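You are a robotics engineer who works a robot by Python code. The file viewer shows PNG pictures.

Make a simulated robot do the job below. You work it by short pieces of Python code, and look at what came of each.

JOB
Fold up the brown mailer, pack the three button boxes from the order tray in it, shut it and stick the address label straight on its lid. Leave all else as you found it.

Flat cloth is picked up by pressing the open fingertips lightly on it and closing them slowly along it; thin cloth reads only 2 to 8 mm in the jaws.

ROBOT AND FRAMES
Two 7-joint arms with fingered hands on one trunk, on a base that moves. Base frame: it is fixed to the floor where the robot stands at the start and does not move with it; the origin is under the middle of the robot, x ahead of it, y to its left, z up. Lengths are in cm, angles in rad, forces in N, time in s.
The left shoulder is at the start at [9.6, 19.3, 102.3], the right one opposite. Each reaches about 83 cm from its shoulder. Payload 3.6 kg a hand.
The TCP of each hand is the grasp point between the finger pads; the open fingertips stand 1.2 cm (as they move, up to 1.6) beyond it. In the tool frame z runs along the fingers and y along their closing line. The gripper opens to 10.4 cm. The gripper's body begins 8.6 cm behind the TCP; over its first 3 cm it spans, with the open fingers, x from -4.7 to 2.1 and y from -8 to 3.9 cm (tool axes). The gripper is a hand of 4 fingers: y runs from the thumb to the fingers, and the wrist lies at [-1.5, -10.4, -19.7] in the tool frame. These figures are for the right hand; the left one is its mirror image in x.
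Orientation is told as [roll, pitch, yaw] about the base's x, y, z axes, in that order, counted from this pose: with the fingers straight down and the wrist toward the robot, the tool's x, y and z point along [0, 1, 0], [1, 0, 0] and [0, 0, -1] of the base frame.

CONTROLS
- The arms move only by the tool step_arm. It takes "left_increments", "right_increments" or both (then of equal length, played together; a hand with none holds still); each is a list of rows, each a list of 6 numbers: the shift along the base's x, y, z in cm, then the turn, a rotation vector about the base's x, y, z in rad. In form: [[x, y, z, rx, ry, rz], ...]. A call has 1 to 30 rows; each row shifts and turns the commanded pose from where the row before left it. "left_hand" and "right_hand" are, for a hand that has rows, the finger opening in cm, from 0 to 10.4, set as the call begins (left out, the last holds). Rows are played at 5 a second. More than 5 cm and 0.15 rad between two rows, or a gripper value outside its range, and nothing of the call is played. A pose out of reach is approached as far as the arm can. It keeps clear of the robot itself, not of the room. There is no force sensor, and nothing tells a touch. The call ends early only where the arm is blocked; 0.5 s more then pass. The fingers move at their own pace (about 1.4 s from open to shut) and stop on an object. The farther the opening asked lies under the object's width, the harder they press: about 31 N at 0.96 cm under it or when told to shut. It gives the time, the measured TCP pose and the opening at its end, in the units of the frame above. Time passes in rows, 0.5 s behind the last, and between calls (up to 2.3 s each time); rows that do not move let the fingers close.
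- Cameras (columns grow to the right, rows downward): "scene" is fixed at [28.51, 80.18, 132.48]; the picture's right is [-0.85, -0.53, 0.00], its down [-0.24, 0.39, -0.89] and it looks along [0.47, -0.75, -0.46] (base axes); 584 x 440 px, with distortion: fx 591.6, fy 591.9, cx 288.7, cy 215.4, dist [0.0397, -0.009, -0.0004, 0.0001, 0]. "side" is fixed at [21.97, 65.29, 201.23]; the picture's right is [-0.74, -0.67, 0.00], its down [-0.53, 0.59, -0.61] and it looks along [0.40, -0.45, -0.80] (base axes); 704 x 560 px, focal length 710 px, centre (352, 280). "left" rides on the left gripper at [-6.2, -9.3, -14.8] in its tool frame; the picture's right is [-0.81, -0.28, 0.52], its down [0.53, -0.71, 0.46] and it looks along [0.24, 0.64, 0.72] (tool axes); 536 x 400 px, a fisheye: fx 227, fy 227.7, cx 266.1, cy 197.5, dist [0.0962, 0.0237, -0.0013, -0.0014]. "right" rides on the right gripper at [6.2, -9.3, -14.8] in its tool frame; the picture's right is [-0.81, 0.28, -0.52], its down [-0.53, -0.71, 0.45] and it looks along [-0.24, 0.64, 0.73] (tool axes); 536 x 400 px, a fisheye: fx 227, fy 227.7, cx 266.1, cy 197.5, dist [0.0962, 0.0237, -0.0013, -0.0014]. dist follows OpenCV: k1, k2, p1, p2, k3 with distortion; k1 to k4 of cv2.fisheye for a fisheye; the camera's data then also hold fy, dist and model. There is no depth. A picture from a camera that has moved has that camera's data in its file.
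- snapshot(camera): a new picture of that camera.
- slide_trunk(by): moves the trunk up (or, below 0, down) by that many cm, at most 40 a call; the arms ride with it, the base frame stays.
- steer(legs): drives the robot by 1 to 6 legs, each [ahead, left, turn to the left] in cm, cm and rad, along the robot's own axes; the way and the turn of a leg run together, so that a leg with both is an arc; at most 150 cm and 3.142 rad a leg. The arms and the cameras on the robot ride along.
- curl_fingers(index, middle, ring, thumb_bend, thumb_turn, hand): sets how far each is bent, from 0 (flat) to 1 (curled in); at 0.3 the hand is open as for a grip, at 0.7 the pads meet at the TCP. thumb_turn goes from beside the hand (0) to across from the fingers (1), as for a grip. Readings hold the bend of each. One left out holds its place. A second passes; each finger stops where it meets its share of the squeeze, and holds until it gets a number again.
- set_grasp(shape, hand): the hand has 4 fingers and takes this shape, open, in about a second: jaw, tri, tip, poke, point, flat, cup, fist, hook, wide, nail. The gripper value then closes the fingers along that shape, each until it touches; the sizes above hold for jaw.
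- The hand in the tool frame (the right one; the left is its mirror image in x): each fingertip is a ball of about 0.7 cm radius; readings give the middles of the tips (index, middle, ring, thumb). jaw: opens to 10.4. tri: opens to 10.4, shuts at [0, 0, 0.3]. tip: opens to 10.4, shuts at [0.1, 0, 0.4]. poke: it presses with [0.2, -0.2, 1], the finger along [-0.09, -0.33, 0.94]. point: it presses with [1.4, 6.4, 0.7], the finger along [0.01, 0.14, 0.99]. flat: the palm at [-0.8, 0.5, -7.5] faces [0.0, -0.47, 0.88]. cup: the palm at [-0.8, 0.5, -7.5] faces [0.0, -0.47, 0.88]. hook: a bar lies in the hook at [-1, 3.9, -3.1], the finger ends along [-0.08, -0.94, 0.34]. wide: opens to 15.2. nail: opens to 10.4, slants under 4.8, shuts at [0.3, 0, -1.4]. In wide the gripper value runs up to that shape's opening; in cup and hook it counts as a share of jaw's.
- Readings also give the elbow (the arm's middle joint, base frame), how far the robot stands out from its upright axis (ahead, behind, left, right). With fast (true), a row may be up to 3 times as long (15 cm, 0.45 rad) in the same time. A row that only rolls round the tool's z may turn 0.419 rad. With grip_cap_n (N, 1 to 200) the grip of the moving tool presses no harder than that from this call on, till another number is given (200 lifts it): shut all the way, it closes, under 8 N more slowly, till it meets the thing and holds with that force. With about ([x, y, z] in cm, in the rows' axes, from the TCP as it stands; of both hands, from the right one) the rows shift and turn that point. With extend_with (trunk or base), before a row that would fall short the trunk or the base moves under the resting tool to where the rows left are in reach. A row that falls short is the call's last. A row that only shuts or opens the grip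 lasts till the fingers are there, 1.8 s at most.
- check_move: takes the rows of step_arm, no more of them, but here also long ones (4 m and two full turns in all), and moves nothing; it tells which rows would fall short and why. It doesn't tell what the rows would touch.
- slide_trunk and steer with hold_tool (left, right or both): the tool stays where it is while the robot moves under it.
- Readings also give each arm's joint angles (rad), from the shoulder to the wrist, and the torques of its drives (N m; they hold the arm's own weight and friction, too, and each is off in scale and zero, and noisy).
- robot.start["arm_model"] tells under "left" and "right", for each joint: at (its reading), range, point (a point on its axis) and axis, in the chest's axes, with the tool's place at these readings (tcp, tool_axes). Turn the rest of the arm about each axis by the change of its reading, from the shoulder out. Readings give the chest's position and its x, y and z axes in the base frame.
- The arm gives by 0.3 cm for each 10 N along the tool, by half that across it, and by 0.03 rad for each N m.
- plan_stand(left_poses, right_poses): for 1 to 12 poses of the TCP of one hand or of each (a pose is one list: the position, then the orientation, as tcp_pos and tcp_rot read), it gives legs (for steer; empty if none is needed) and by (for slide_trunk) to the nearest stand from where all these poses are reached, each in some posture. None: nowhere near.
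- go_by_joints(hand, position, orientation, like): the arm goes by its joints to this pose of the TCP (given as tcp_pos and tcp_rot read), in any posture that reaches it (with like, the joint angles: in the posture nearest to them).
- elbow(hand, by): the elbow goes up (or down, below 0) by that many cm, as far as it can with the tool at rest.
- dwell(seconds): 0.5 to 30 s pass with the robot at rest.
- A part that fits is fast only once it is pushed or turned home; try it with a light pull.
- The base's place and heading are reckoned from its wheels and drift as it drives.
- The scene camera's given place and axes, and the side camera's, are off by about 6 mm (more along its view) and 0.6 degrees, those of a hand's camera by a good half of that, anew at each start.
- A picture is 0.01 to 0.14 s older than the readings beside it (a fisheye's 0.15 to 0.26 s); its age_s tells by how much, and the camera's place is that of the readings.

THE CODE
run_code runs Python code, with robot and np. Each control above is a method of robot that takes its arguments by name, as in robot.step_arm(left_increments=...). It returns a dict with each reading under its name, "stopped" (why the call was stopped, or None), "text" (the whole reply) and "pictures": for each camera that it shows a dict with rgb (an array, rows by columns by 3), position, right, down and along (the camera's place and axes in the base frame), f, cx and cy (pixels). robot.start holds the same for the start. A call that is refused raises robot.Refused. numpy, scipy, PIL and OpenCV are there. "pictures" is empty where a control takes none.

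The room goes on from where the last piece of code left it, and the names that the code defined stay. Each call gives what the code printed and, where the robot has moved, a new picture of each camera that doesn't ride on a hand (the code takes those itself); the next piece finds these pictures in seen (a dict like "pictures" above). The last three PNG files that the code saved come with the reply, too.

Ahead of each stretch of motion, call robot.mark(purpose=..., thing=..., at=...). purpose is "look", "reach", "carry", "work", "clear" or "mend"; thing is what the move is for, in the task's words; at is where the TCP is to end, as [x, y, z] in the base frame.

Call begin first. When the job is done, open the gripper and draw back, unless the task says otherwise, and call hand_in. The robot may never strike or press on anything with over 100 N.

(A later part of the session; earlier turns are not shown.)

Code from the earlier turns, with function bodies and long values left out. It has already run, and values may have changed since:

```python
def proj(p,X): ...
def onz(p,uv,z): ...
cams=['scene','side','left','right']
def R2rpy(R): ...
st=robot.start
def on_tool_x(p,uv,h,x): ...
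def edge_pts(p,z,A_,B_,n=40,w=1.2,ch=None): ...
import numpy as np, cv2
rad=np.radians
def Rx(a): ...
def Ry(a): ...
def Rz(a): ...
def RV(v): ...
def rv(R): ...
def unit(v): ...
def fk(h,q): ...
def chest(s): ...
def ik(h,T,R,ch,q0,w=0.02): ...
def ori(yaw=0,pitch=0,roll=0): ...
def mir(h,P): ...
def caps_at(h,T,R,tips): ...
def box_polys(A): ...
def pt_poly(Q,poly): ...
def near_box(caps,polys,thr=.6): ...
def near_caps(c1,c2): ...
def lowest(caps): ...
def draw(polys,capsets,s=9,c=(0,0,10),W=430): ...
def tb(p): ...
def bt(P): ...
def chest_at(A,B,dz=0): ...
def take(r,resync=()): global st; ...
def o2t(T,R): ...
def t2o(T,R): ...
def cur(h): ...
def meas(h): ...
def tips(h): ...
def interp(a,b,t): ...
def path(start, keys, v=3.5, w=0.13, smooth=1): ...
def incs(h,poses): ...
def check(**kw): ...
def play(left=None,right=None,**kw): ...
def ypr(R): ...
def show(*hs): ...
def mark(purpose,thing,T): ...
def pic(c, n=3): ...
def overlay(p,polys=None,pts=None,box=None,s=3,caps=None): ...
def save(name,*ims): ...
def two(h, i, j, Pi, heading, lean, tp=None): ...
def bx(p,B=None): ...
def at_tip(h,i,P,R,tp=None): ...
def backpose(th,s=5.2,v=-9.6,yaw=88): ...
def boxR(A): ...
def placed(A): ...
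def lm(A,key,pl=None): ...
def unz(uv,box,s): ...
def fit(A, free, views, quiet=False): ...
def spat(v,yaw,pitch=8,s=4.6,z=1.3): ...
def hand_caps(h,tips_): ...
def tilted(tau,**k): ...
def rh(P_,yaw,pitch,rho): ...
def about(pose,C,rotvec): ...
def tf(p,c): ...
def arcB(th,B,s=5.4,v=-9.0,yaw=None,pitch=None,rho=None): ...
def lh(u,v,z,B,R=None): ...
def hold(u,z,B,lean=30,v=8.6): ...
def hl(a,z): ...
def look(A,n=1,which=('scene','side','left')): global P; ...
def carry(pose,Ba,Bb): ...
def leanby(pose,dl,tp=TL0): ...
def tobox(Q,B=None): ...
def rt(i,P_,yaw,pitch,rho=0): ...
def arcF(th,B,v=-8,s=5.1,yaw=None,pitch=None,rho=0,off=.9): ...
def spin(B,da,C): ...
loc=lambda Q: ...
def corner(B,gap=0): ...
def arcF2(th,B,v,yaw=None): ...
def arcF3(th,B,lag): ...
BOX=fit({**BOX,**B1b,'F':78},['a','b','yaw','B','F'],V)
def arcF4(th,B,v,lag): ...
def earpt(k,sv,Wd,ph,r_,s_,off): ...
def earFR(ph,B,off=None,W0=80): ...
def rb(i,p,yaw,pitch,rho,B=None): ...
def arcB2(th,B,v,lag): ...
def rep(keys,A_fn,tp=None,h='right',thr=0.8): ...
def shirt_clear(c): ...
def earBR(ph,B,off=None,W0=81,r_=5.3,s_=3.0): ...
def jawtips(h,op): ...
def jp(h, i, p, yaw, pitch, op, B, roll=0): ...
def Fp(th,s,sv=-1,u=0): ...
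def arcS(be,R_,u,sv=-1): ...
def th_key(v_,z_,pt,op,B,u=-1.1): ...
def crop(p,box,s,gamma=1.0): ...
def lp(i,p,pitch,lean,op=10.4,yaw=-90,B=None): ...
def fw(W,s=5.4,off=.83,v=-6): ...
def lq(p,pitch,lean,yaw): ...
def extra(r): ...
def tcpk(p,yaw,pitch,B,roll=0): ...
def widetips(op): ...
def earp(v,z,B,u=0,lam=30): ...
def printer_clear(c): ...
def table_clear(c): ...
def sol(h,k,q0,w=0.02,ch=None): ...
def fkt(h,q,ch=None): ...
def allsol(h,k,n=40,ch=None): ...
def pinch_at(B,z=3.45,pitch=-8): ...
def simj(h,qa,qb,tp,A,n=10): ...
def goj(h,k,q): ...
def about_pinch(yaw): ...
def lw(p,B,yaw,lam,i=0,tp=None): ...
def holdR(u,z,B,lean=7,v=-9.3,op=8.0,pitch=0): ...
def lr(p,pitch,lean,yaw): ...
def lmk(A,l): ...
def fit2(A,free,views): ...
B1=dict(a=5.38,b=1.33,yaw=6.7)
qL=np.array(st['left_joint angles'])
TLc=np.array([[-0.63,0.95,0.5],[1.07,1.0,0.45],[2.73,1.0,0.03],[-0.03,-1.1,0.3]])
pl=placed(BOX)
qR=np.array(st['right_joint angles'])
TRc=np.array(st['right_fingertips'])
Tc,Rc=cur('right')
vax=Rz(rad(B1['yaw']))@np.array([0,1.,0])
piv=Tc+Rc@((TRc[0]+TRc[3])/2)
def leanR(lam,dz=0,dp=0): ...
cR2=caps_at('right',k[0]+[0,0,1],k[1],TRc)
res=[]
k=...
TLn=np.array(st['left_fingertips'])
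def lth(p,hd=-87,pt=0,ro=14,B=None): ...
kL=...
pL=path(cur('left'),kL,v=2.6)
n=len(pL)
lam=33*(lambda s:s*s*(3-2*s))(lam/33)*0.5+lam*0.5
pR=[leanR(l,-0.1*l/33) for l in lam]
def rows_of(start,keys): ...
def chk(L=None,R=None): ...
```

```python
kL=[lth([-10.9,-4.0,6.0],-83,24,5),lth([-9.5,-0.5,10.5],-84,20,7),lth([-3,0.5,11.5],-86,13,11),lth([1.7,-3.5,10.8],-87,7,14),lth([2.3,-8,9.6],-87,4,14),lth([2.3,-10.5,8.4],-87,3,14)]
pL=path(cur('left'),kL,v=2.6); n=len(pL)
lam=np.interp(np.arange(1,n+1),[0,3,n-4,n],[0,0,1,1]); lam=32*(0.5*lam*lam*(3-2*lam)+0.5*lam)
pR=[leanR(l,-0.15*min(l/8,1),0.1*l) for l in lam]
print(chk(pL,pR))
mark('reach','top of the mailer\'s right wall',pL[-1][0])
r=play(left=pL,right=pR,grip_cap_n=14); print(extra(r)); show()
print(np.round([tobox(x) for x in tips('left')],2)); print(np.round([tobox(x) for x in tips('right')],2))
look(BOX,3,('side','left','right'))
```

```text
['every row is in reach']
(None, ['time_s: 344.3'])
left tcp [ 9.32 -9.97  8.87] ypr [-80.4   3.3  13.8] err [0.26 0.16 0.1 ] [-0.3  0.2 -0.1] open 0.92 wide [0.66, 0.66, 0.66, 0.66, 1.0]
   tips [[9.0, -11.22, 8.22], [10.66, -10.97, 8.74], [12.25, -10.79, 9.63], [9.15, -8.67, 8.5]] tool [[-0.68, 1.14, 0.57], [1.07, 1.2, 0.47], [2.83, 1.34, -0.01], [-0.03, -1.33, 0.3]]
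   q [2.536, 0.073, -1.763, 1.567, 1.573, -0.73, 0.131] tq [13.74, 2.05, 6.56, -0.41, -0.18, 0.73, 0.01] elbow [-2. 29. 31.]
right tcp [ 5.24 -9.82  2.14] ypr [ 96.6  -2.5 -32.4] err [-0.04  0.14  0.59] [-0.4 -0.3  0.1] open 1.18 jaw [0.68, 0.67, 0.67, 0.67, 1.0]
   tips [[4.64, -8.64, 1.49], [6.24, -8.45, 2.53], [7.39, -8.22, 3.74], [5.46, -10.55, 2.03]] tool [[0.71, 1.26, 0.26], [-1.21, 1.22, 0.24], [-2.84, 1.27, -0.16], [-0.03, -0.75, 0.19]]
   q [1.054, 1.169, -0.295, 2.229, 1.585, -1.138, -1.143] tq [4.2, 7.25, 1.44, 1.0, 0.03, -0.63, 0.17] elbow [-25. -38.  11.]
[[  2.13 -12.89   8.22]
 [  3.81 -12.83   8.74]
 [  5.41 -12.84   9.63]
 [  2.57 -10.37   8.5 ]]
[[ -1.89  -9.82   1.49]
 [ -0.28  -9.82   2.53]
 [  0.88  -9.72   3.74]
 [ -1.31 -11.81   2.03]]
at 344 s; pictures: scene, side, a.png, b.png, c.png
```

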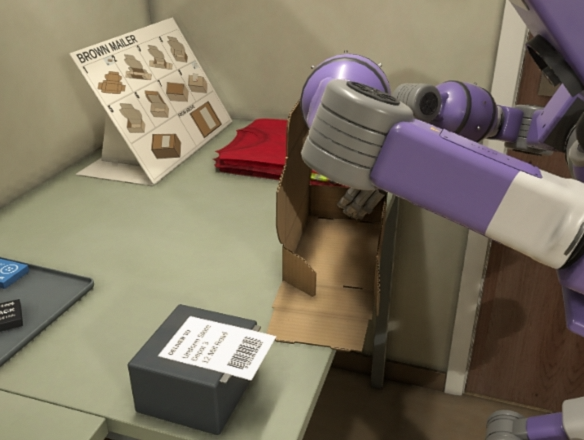

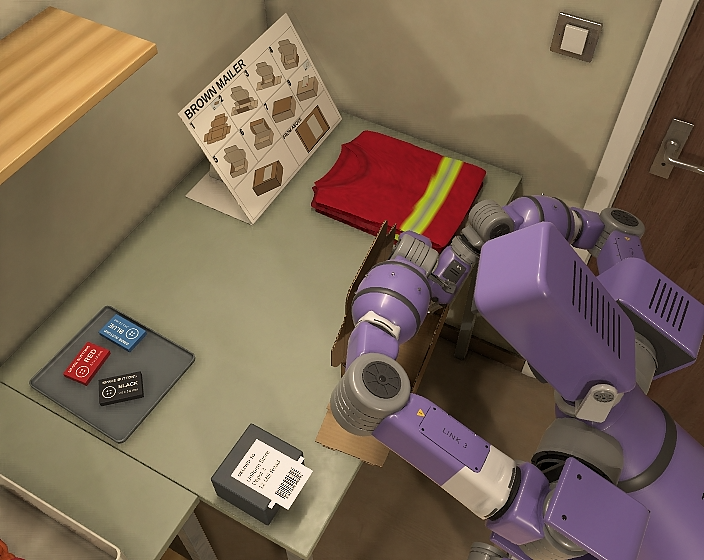

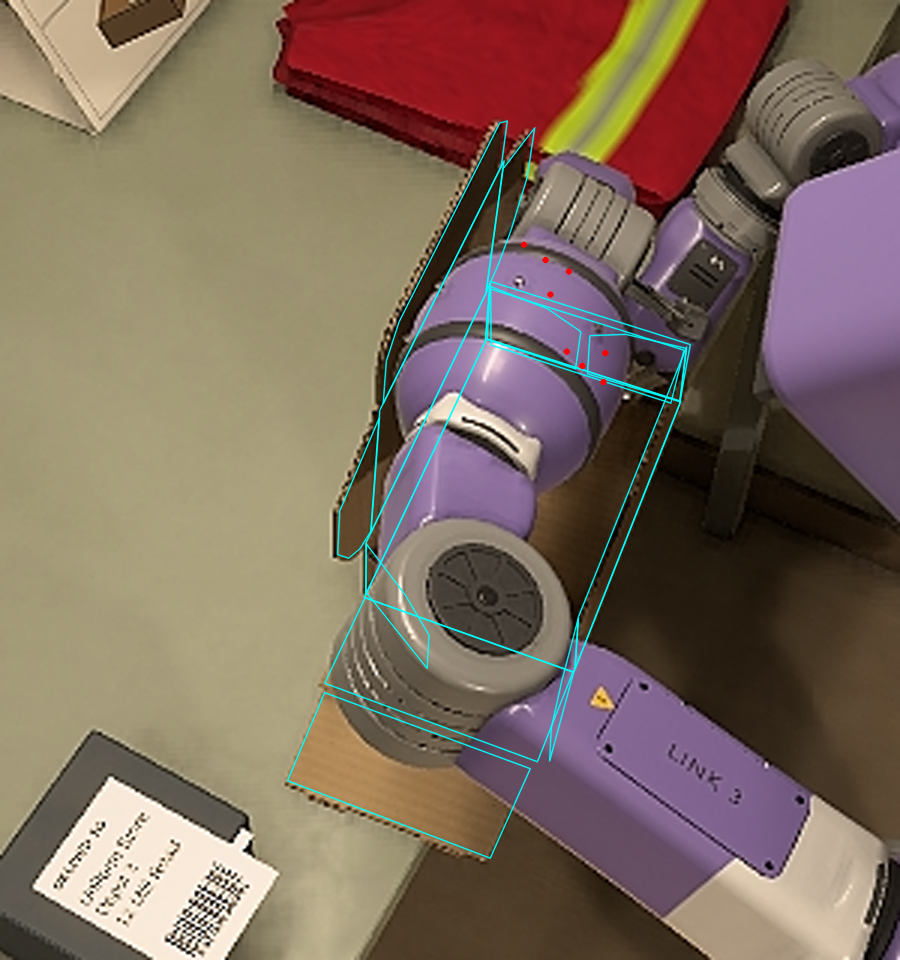

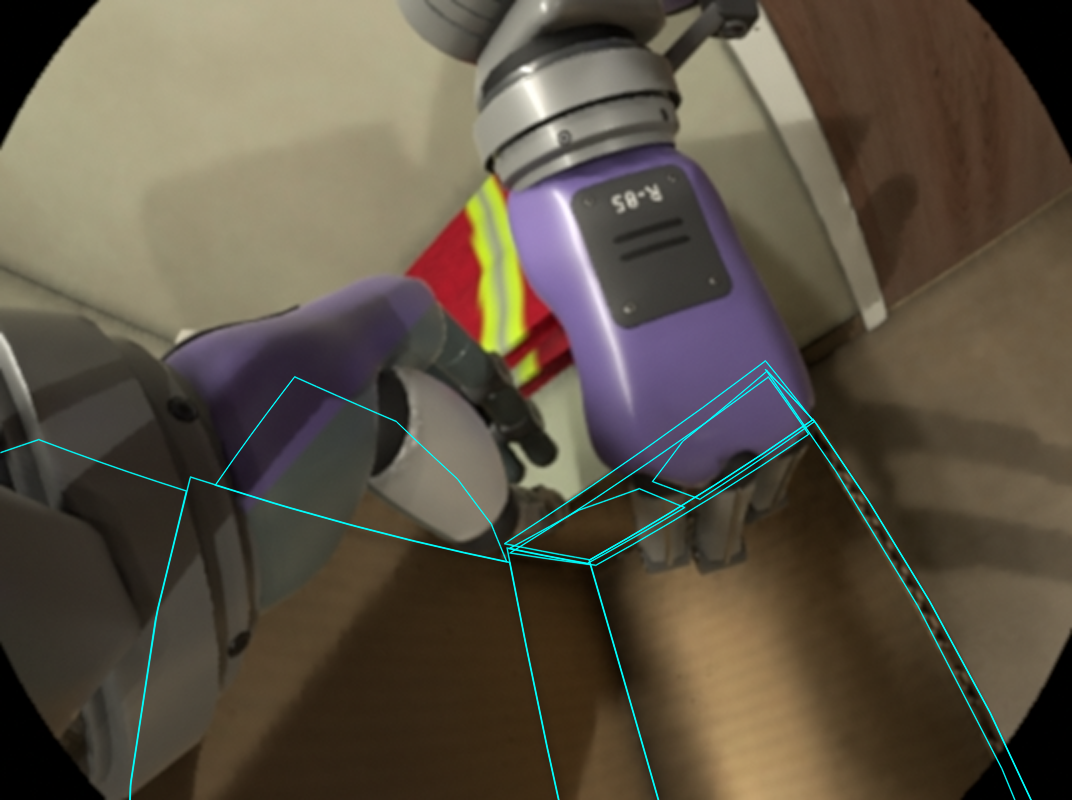

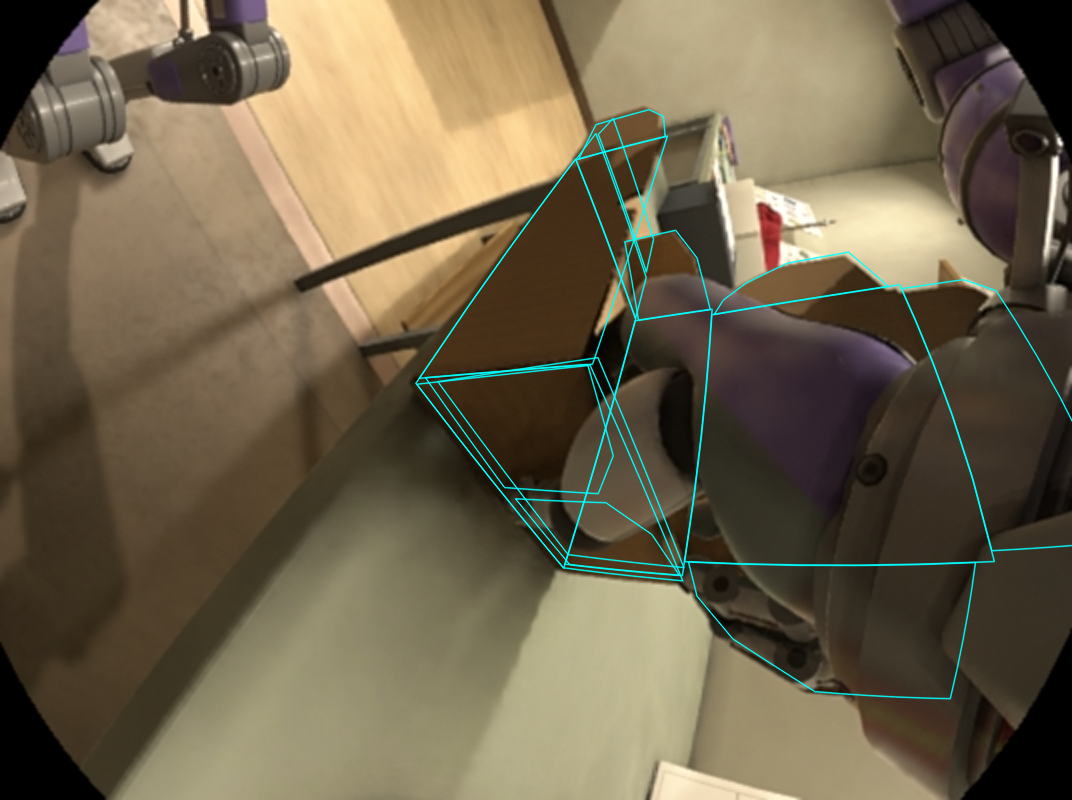

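```python
k=lth([2.1,-10.68,6.5],-87,3,14)
pL=path(cur('left'),[lth([2.1,-10.68,7.8],-87,3,14),k],v=0.45)
mark('work','press the top of the right wall down',k[0])
r=play(left=pL,grip_cap_n=200); print(extra(r)); show()
print(np.round([tobox(x) for x in tips('left')],2)); print(np.round([tobox(x) for x in tips('right')],2))
P={c:pic(c,3) for c in cams}
save('a.png',crop(P['left'],(200,180,400,330),5,0.6)); save('b.png',crop(P['scene'],(270,130,410,290),6,0.6))
```

```text
(None, ['time_s: 346.0'])
left tcp [  8.95 -10.     7.12] ypr [-80.2   2.6  13.8] err [0.06 0.33 0.25] [0.3 0.3 0.1] open 0.97 wide [0.66, 0.66, 0.66, 0.66, 1.0]
   tips [[8.63, -11.25, 6.46], [10.29, -11.0, 6.98], [11.87, -10.83, 7.87], [8.83, -8.55, 6.84]] tool [[-0.68, 1.14, 0.57], [1.07, 1.2, 0.47], [2.83, 1.34, -0.01], [0.08, -1.46, 0.24]]
   q [2.534, 0.058, -1.81, 1.578, 1.545, -0.695, 0.168] tq [12.44, 0.59, 6.65, -1.16, -0.08, 0.95, 0.12] elbow [-2. 29. 31.]
right tcp [  5.23 -10.01   2.29] ypr [ 96.6  -2.5 -32.4] err [-0.06 -0.05  0.74] [-0.4 -0.3  0.1] open 1.17 jaw [0.68, 0.68, 0.68, 0.67, 1.0]
   tips [[4.71, -8.99, 1.67], [6.13, -8.83, 2.75], [7.39, -8.62, 3.76], [5.48, -10.85, 2.19]] tool [[0.64, 1.1, 0.27], [-1.14, 1.05, 0.13], [-2.76, 1.07, -0.05], [-0.05, -0.86, 0.2]]
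   q [1.054, 1.171, -0.293, 2.227, 1.585, -1.138, -1.145] tq [4.28, 6.15, 1.3, 2.24, 0.39, -0.52, 0.26] elbow [-25. -37.  11.]
[[  1.76 -12.87   6.46]
 [  3.43 -12.82   6.98]
 [  5.03 -12.83   7.87]
 [  2.28 -10.22   6.84]]
[[ -1.87 -10.17   1.67]
 [ -0.44 -10.17   2.75]
 [  0.83 -10.11   3.76]
 [ -1.32 -12.11   2.19]]
at 346 s; pictures: scene, side, a.png, b.png
```

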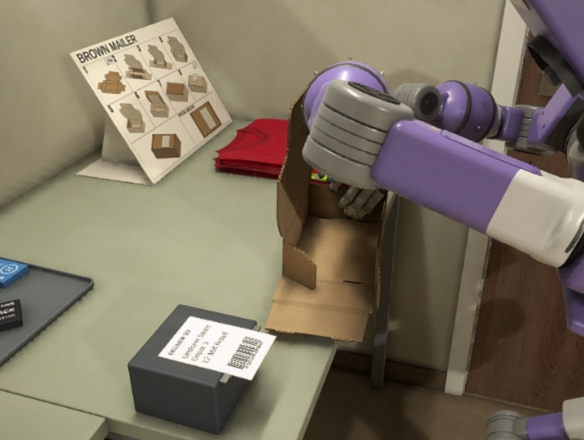

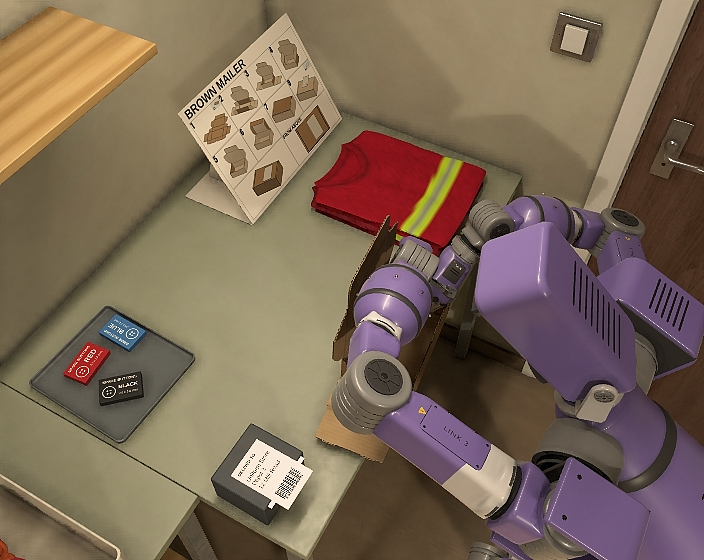

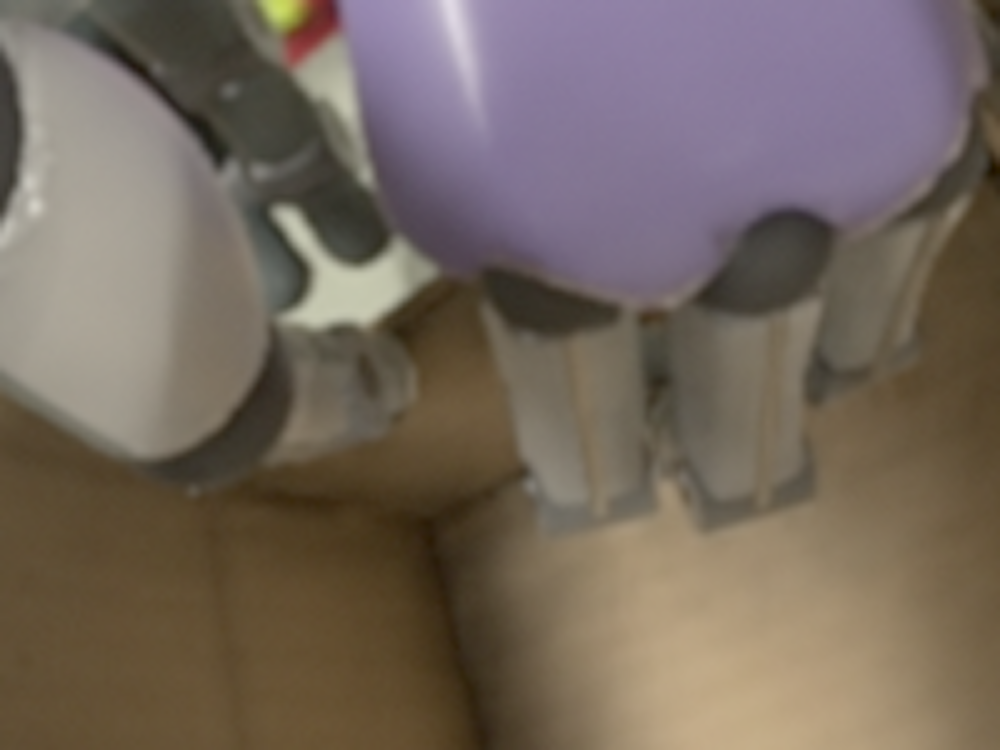

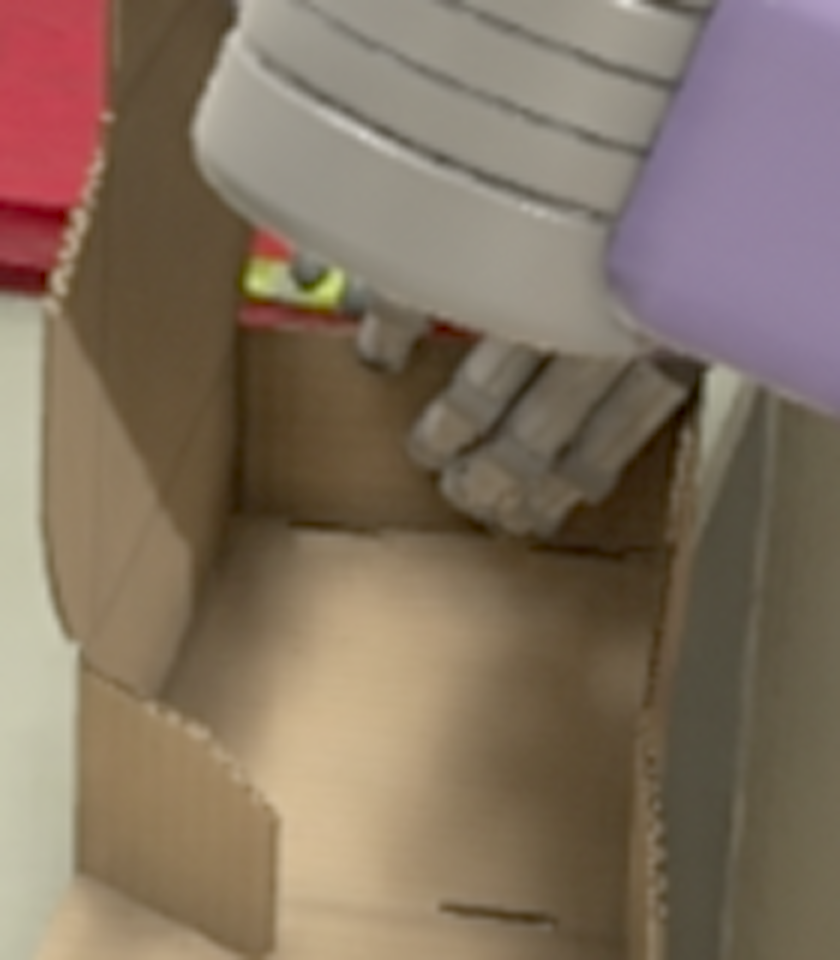

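```python
P={c:pic(c,8) for c in cams}
save('a.png',crop(P['right'],(265,150,335,220),14,0.5)); save('b.png',crop(P['scene'],(300,175,390,240),11,0.6))
print(np.round(tobox(P['right']['position']),2), np.round(tobox(P['left']['position']),2))
for p in [[-7.1,-11.2,6.75],[-6.85,-10.6,6.75],[-6.85,-10.6,7.2],[-7.15,-10.95,6.67]]: print(p,(proj(P['right'],bx(p,B1))[0]-[265,150])*14)
```

```text
[-14.49 -20.31  11.71] [-7.67 -2.23 19.47]
[-7.1, -11.2, 6.75] [427.41062204 386.06058137]
[-6.85, -10.6, 6.75] [480.63013478 335.4622792 ]
[-6.85, -10.6, 7.2] [582.00756597 323.63310744]
[-7.15, -10.95, 6.67] [419.49100829 337.83190564]
at 346 s; pictures: a.png, b.png
```

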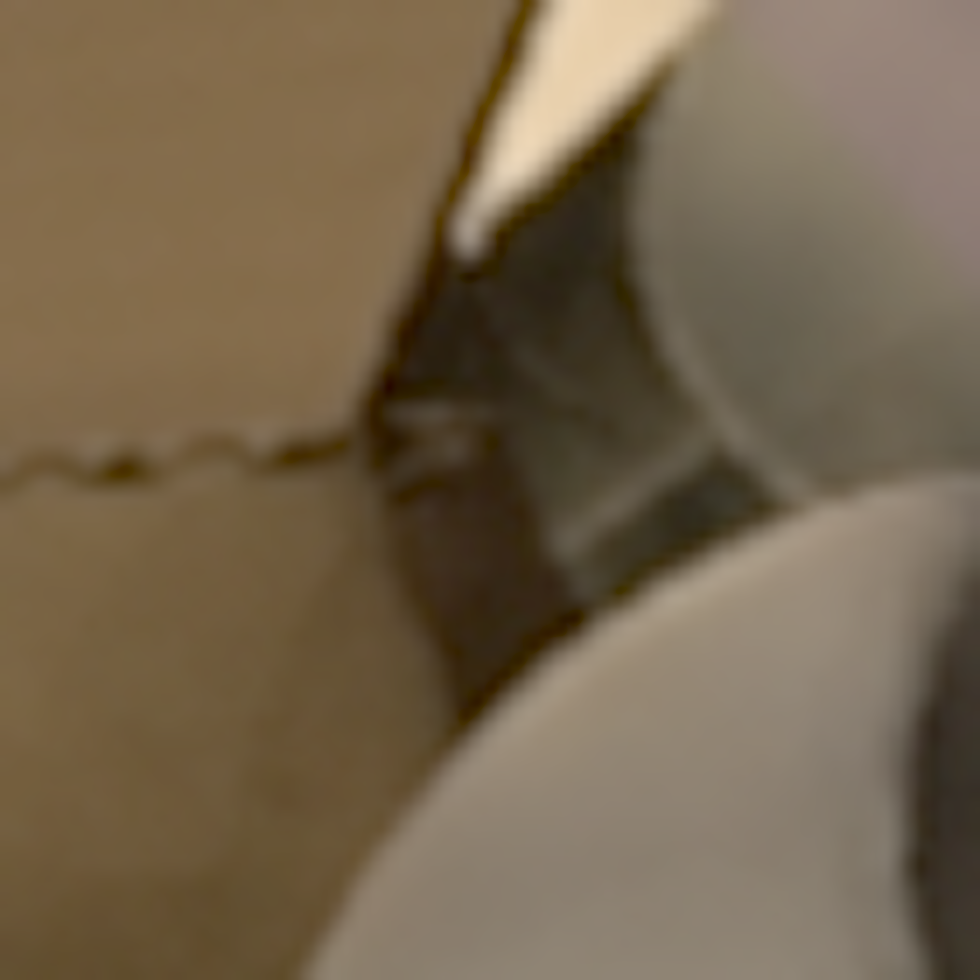

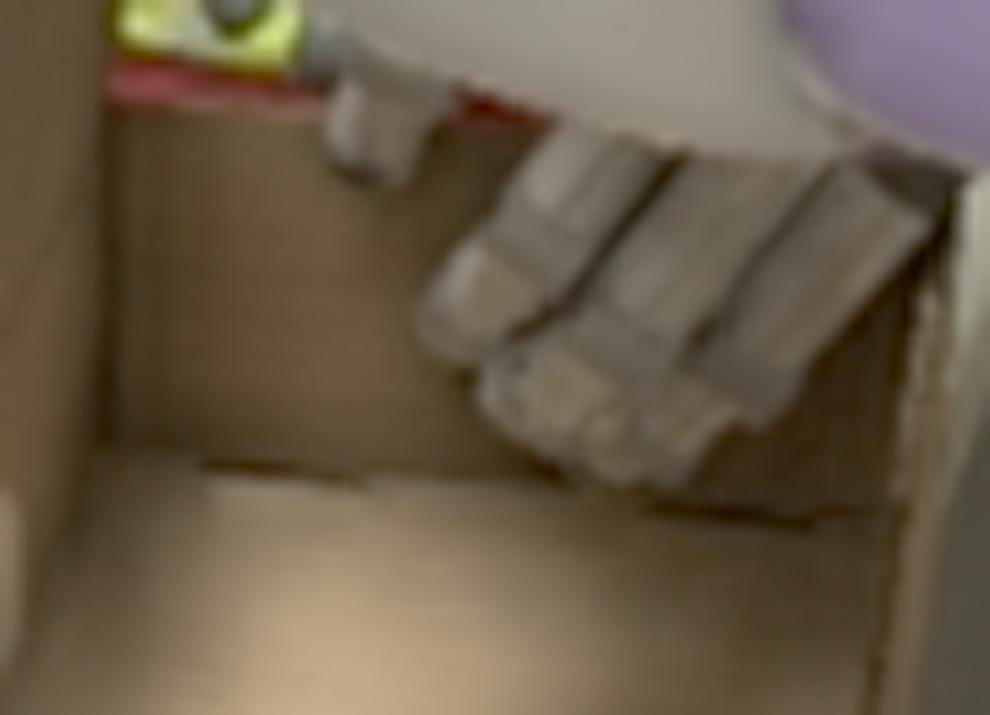

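```python
k=lth([2.1,-11.1,8.35],-87,3,14)
pL=path(cur('left'),[lth([2.1,-10.55,7.6],-87,3,14),lth([2.1,-10.7,8.3],-87,3,14),k],v=0.7)
mark('mend','top of the mailer\'s right wall',k[0])
r=play(left=pL); print(extra(r)); show()
print(np.round([tobox(x) for x in tips('left')],2)); print(np.round([tobox(x) for x in tips('right')],2))
P={c:pic(c,6) for c in cams}
save('a.png',crop(P['right'],(265,150,335,220),10,0.5),crop(P['scene'],(300,175,390,240),8,0.6)); save('b.png',crop(P['left'],(200,180,400,330),5,0.6))
```

```text
(None, ['time_s: 347.5'])
left tcp [  9.01 -10.67   8.65] ypr [-80.3   2.8  13.6] err [ 0.07  0.08 -0.07] [0.1 0.4 0. ] open 0.96 wide [0.66, 0.66, 0.66, 0.66, 1.0]
   tips [[8.69, -11.92, 7.99], [10.35, -11.67, 8.51], [11.94, -11.5, 9.39], [8.84, -9.39, 8.27]] tool [[-0.68, 1.14, 0.57], [1.07, 1.2, 0.47], [2.83, 1.34, -0.01], [-0.02, -1.31, 0.32]]
   q [2.545, 0.045, -1.775, 1.546, 1.583, -0.726, 0.133] tq [13.32, 1.78, 6.69, -1.13, -0.25, 0.81, 0.05] elbow [-2. 28. 31.]
right tcp [ 5.25 -9.86  2.22] ypr [ 96.6  -2.3 -32.4] err [-0.03  0.1   0.67] [-0.3 -0.3  0.1] open 1.17 jaw [0.68, 0.68, 0.68, 0.67, 1.0]
   tips [[4.74, -8.84, 1.61], [6.18, -8.56, 2.53], [7.41, -8.47, 3.7], [5.5, -10.7, 2.12]] tool [[0.64, 1.1, 0.27], [-1.09, 1.17, 0.27], [-2.76, 1.07, -0.05], [-0.05, -0.86, 0.2]]
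   q [1.058, 1.168, -0.297, 2.229, 1.581, -1.14, -1.143] tq [4.41, 6.77, 1.95, 1.35, -0.05, -0.37, 0.15] elbow [-25. -38.  11.]
[[  1.74 -13.55   7.99]
 [  3.41 -13.49   8.51]
 [  5.01 -13.5    9.39]
 [  2.19 -11.05   8.27]]
[[ -1.82 -10.02   1.61]
 [ -0.36  -9.92   2.53]
 [  0.88  -9.97   3.7 ]
 [ -1.28 -11.96   2.12]]
at 348 s; pictures: scene, side, a.png, b.png
```

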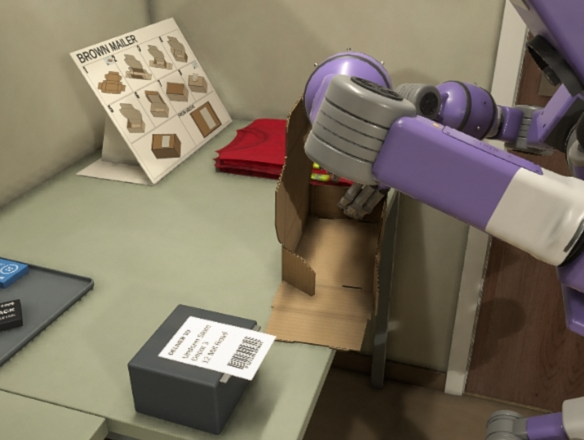

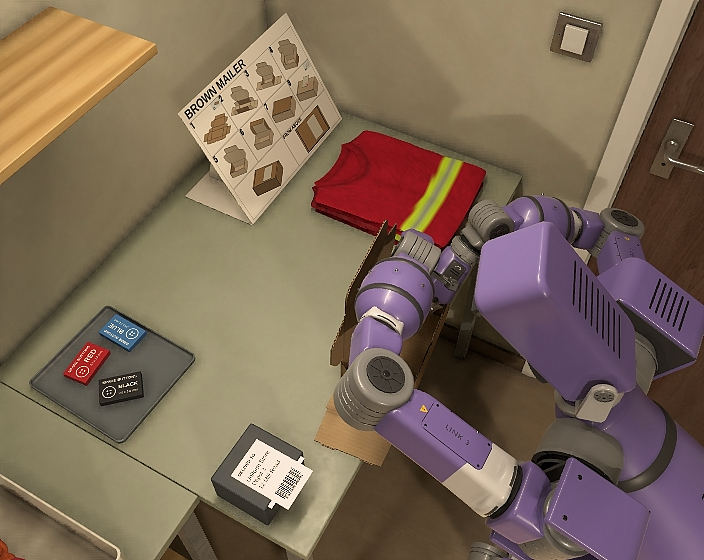

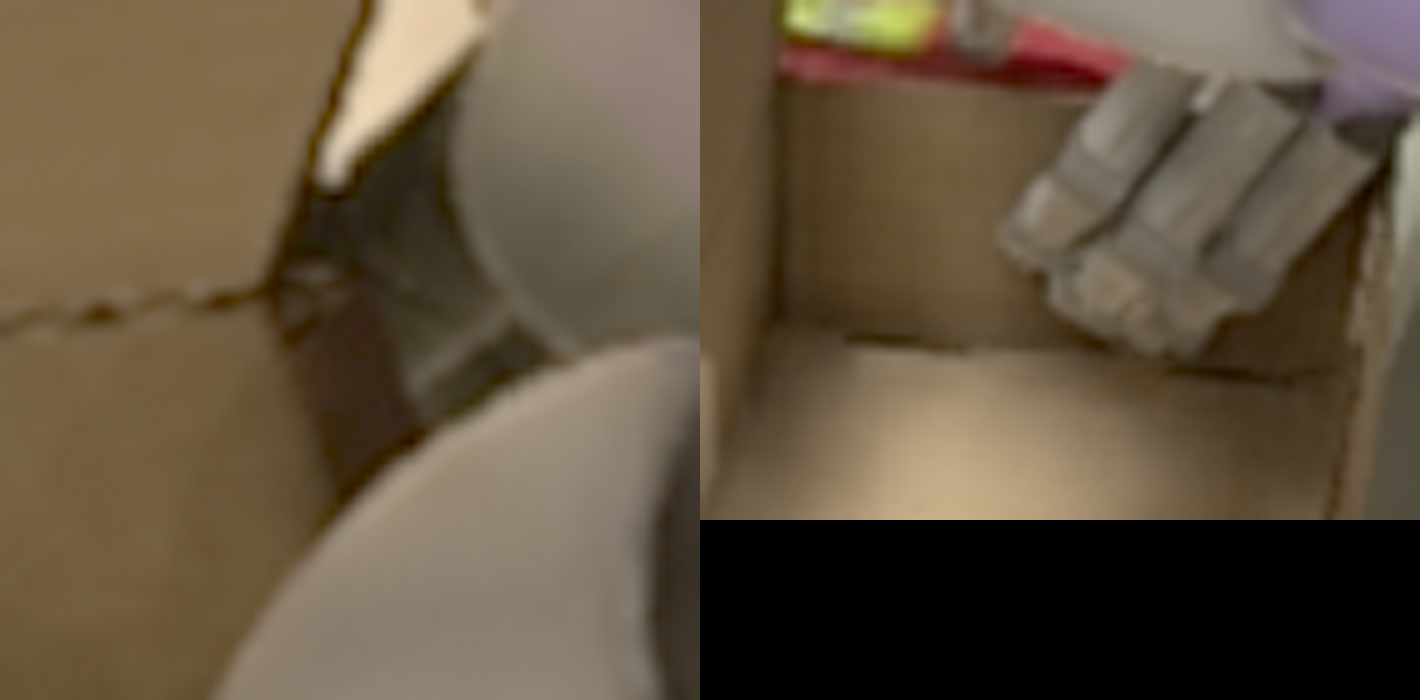

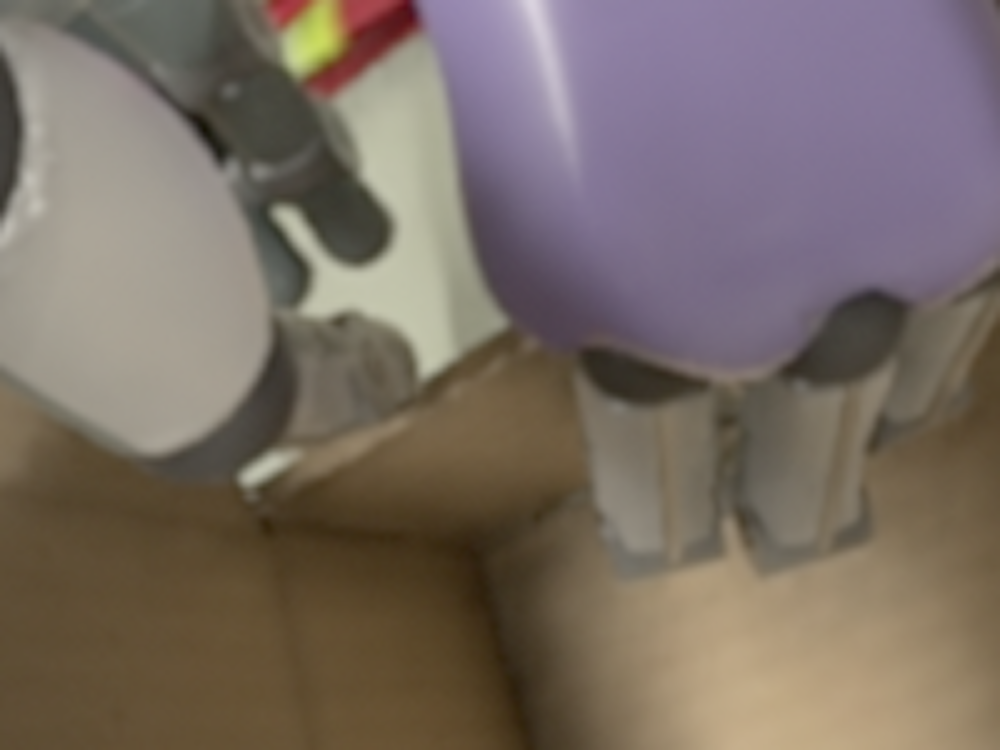

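```python
for uv in [(440,385),(520,335),(300,470)]:
    px=(np.array(uv)+.5)/5-.5+[200,180]
    print([np.round(tobox(onz(P['left'],px,z)[0]),2).tolist() for z in (6.85,7.2)])
for uv in [(800,78),(1090,95)]:
    px=(np.array(uv)-[700,0]+.5)/8-.5+[300,175]
    print('scene',[np.round(tobox(onz(P['scene'],px,z)[0]),2).tolist() for z in (6.85,7.2)])
for uv in [(900,343),(1230,377)]:
    px=(np.array(uv)-[700,0]+.5)/8-.5+[300,175]
    print('slot',np.round(tobox(onz(P['scene'],px,.15)[0]),2))
print('thumb px',(proj(P['left'],tips('left')[3])[0]-[200,180])*5)
```

```text
[[2.09, -11.05, 6.85], [1.85, -10.85, 7.2]]
[[0.34, -11.02, 6.85], [0.14, -10.82, 7.2]]
[[5.57, -11.12, 6.85], [5.25, -10.92, 7.2]]
scene [[6.33, -10.66, 6.85], [6.21, -9.92, 7.2]]
scene [[-0.27, -10.96, 6.85], [-0.34, -10.22, 7.2]]
slot [  3.92 -10.82   0.15]
slot [ -3.8  -10.59   0.15]
thumb px [375.68513324 370.12362248]
at 348 s; pictures: none, as the robot has not moved
```

```python
k=lth([2.1,-11.0,6.6],-87,3,14)
mark('work','press the top of the right wall down',k[0])
r=play(right=[cur('right')],grip_cap_n=9)
pL=path(cur('left'),[lth([2.1,-11.1,7.6],-87,3,14),k],v=0.35)
r=play(left=pL); print(extra(r)); show()
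print(np.round([tobox(x) for x in tips('left')],2)); print(np.round([tobox(x) for x in tips('right')],2))
P={c:pic(c,6) for c in cams}
save('a.png',crop(P['right'],(265,150,335,220),10,0.5),crop(P['scene'],(300,175,390,240),8,0.6)); save('b.png',crop(P['left'],(200,180,400,330),5,0.6))
```

```text
(None, ['time_s: 350.1'])
left tcp [  8.89 -10.56   7.88] ypr [-80.4   2.8  13.9] err [-0.04  0.1   0.91] [ 0.2  0.1 -0.1] open 1.0 wide [0.66, 0.66, 0.66, 0.66, 1.0]
   tips [[8.57, -11.8, 7.22], [10.23, -11.56, 7.74], [11.81, -11.39, 8.64], [8.82, -9.32, 7.63]] tool [[-0.68, 1.14, 0.57], [1.07, 1.2, 0.47], [2.83, 1.34, -0.01], [0.09, -1.24, 0.22]]
   q [2.531, 0.049, -1.785, 1.56, 1.55, -0.714, 0.157] tq [8.86, 0.79, 1.3, -0.55, -0.05, -0.16, -0.07] elbow [-2. 28. 31.]
right tcp [ 5.12 -9.94  2.04] ypr [ 96.6  -2.6 -32.4] err [-0.17  0.02  0.49] [-0.6 -0.4  0.1] open 1.07 jaw [0.67, 0.68, 0.68, 0.68, 1.0]
   tips [[4.66, -8.84, 1.37], [6.11, -8.58, 2.33], [7.38, -8.62, 3.48], [5.3, -10.82, 1.94]] tool [[0.61, 1.18, 0.35], [-1.15, 1.22, 0.32], [-2.82, 0.99, 0.03], [0.01, -0.89, 0.16]]
   q [1.054, 1.168, -0.298, 2.225, 1.578, -1.14, -1.147] tq [5.55, 6.32, 2.69, 2.49, 0.37, 0.25, 0.13] elbow [-25. -38.  11.]
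[[  1.64 -13.41   7.22]
 [  3.31 -13.36   7.74]
 [  4.91 -13.38   8.64]
 [  2.18 -10.98   7.63]]
[[ -1.9  -10.01   1.37]
 [ -0.43  -9.93   2.33]
 [  0.83 -10.11   3.48]
 [ -1.5  -12.06   1.94]]
at 350 s; pictures: scene, side, a.png, b.png
```

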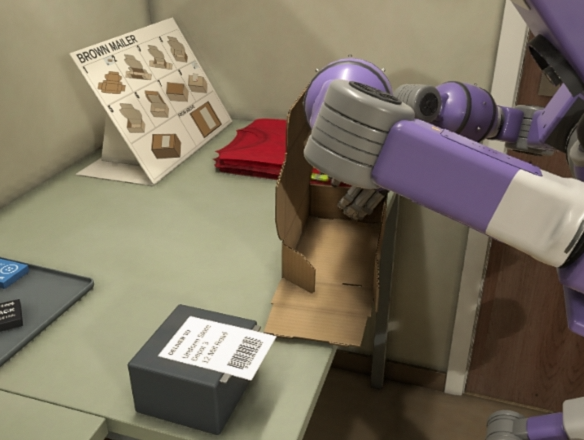

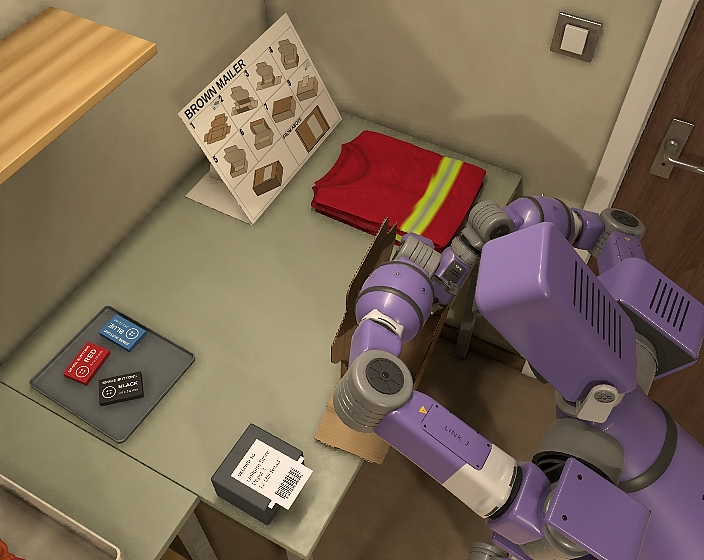

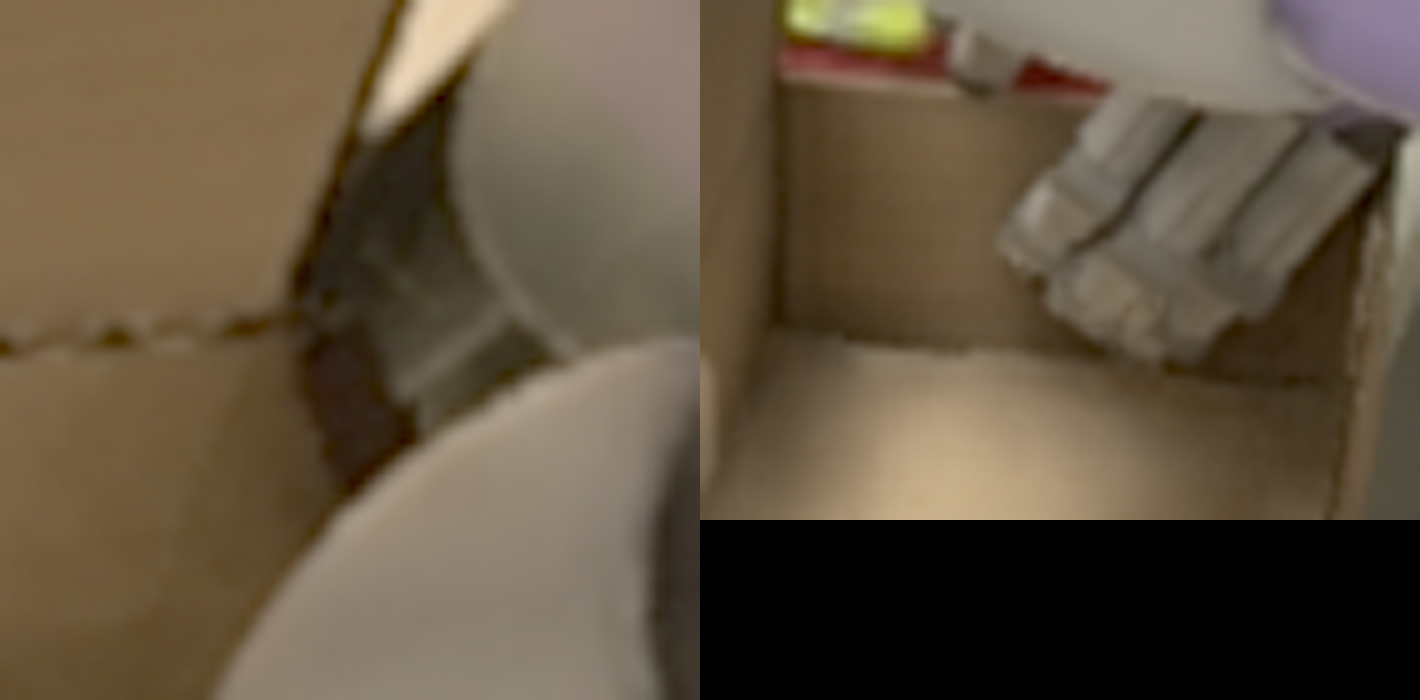

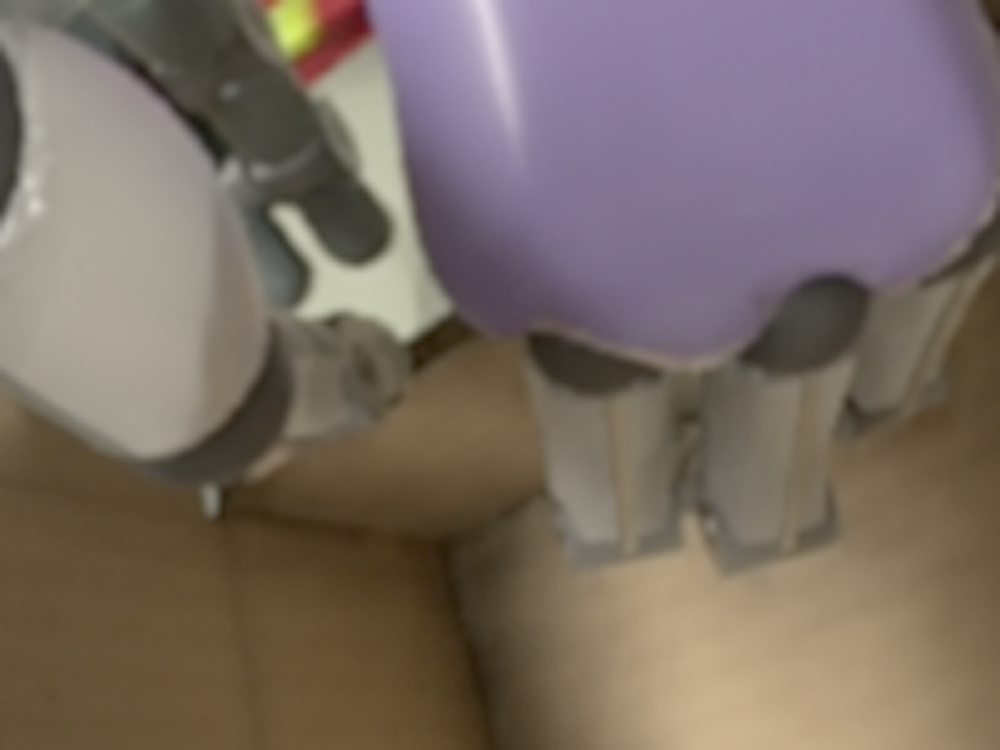

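```python
k=lth([2.1,-10.85,5.7],-87,3,14)
pL=path(cur('left'),[k],v=0.35)
mark('work','press the top of the right wall down',k[0])
r=play(left=pL); print(extra(r)); show()
print(np.round([tobox(x) for x in tips('left')],2)); print(np.round([tobox(x) for x in tips('right')],2))
P={c:pic(c,6) for c in cams}
save('a.png',crop(P['right'],(265,150,335,220),10,0.5),crop(P['scene'],(300,175,390,240),8,0.6)); save('b.png',crop(P['left'],(200,180,400,330),5,0.6))
print(r['text'])
```

```text
(None, ['time_s: 351.4'])
left tcp [  8.83 -10.51   7.74] ypr [-80.3   3.   14.2] err [-0.08 -0.01  1.67] [ 0.  -0.1  0. ] open 1.11 wide [0.66, 0.66, 0.66, 0.65, 1.0]
   tips [[8.52, -11.76, 7.08], [10.17, -11.51, 7.61], [11.75, -11.33, 8.51], [8.76, -9.28, 7.49]] tool [[-0.68, 1.14, 0.57], [1.07, 1.2, 0.47], [2.83, 1.34, -0.01], [0.09, -1.24, 0.22]]
   q [2.527, 0.049, -1.789, 1.567, 1.536, -0.709, 0.168] tq [4.56, -0.16, -1.84, 0.79, 0.24, -0.99, -0.03] elbow [-2. 28. 31.]
right tcp [  5.18 -10.04   1.99] ypr [ 96.5  -2.7 -32.3] err [-0.11 -0.08  0.44] [-0.6 -0.3 -0. ] open 1.04 jaw [0.67, 0.67, 0.68, 0.68, 1.0]
   tips [[4.72, -8.93, 1.32], [6.14, -8.71, 2.3], [7.44, -8.71, 3.43], [5.36, -10.92, 1.89]] tool [[0.61, 1.18, 0.35], [-1.13, 1.19, 0.28], [-2.82, 0.99, 0.03], [0.01, -0.89, 0.16]]
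   q [1.052, 1.168, -0.3, 2.225, 1.576, -1.138, -1.147] tq [6.36, 5.64, 2.87, 2.28, 0.49, 0.26, 0.18] elbow [-25. -37.  11.]
[[  1.59 -13.36   7.08]
 [  3.26 -13.31   7.61]
 [  4.85 -13.32   8.51]
 [  2.12 -10.93   7.49]]
[[ -1.85 -10.12   1.32]
 [ -0.42 -10.06   2.3 ]
 [  0.88 -10.22   3.43]
 [ -1.45 -12.16   1.89]]
time_s: 351.4
left_tcp_pos: [72.26, -8.48, 87.93]
left_tcp_rot: [0.247, -0.052, -1.174]
left_opening: 1.11
left_shape: wide
left_bend: [0.66, 0.66, 0.66, 0.65, 1.0]
left_fingertips: [[-0.68, 1.14, 0.57], [1.07, 1.2, 0.47], [2.83, 1.34, -0.01], [0.09, -1.24, 0.22]]
left_joint angles: [2.527, 0.049, -1.789, 1.567, 1.536, -0.709, 0.168]
left_joint torques: [4.56, -0.16, -1.84, 0.79, 0.24, -0.99, -0.03]
left_elbow: [52.86, 26.82, 111.04]
right_tcp_pos: [68.6, -8.84, 82.18]
right_tcp_rot: [-0.564, 0.047, 1.912]
right_opening: 1.04
right_shape: jaw
right_bend: [0.67, 0.67, 0.68, 0.68, 1.0]
right_fingertips: [[0.61, 1.18, 0.35], [-1.13, 1.19, 0.28], [-2.82, 0.99, 0.03], [0.01, -0.89, 0.16]]
right_joint angles: [1.052, 1.168, -0.3, 2.225, 1.576, -1.138, -1.147]
right_joint torques: [6.36, 5.64, 2.87, 2.28, 0.49, 0.26, 0.18]
right_elbow: [45.62, -42.24, 91.18]
left joints allow a turn about the tool's z of: [1.222, -1.222]
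trunk travel left (down, up): [-25.0, 28.6]
robot x, y, heading: [18.14, 0.35, 0.224]
stands out: [54.9, 29.3, 26.0, 55.3]
chest position: [25.84, 2.16, 103.26]
chest axes: [[0.7818, 0.177, -0.5978], [-0.2214, 0.9752, -0.0008], [0.5829, 0.133, 0.8016]]
at 352 s; pictures: scene, side, a.png, b.png
```

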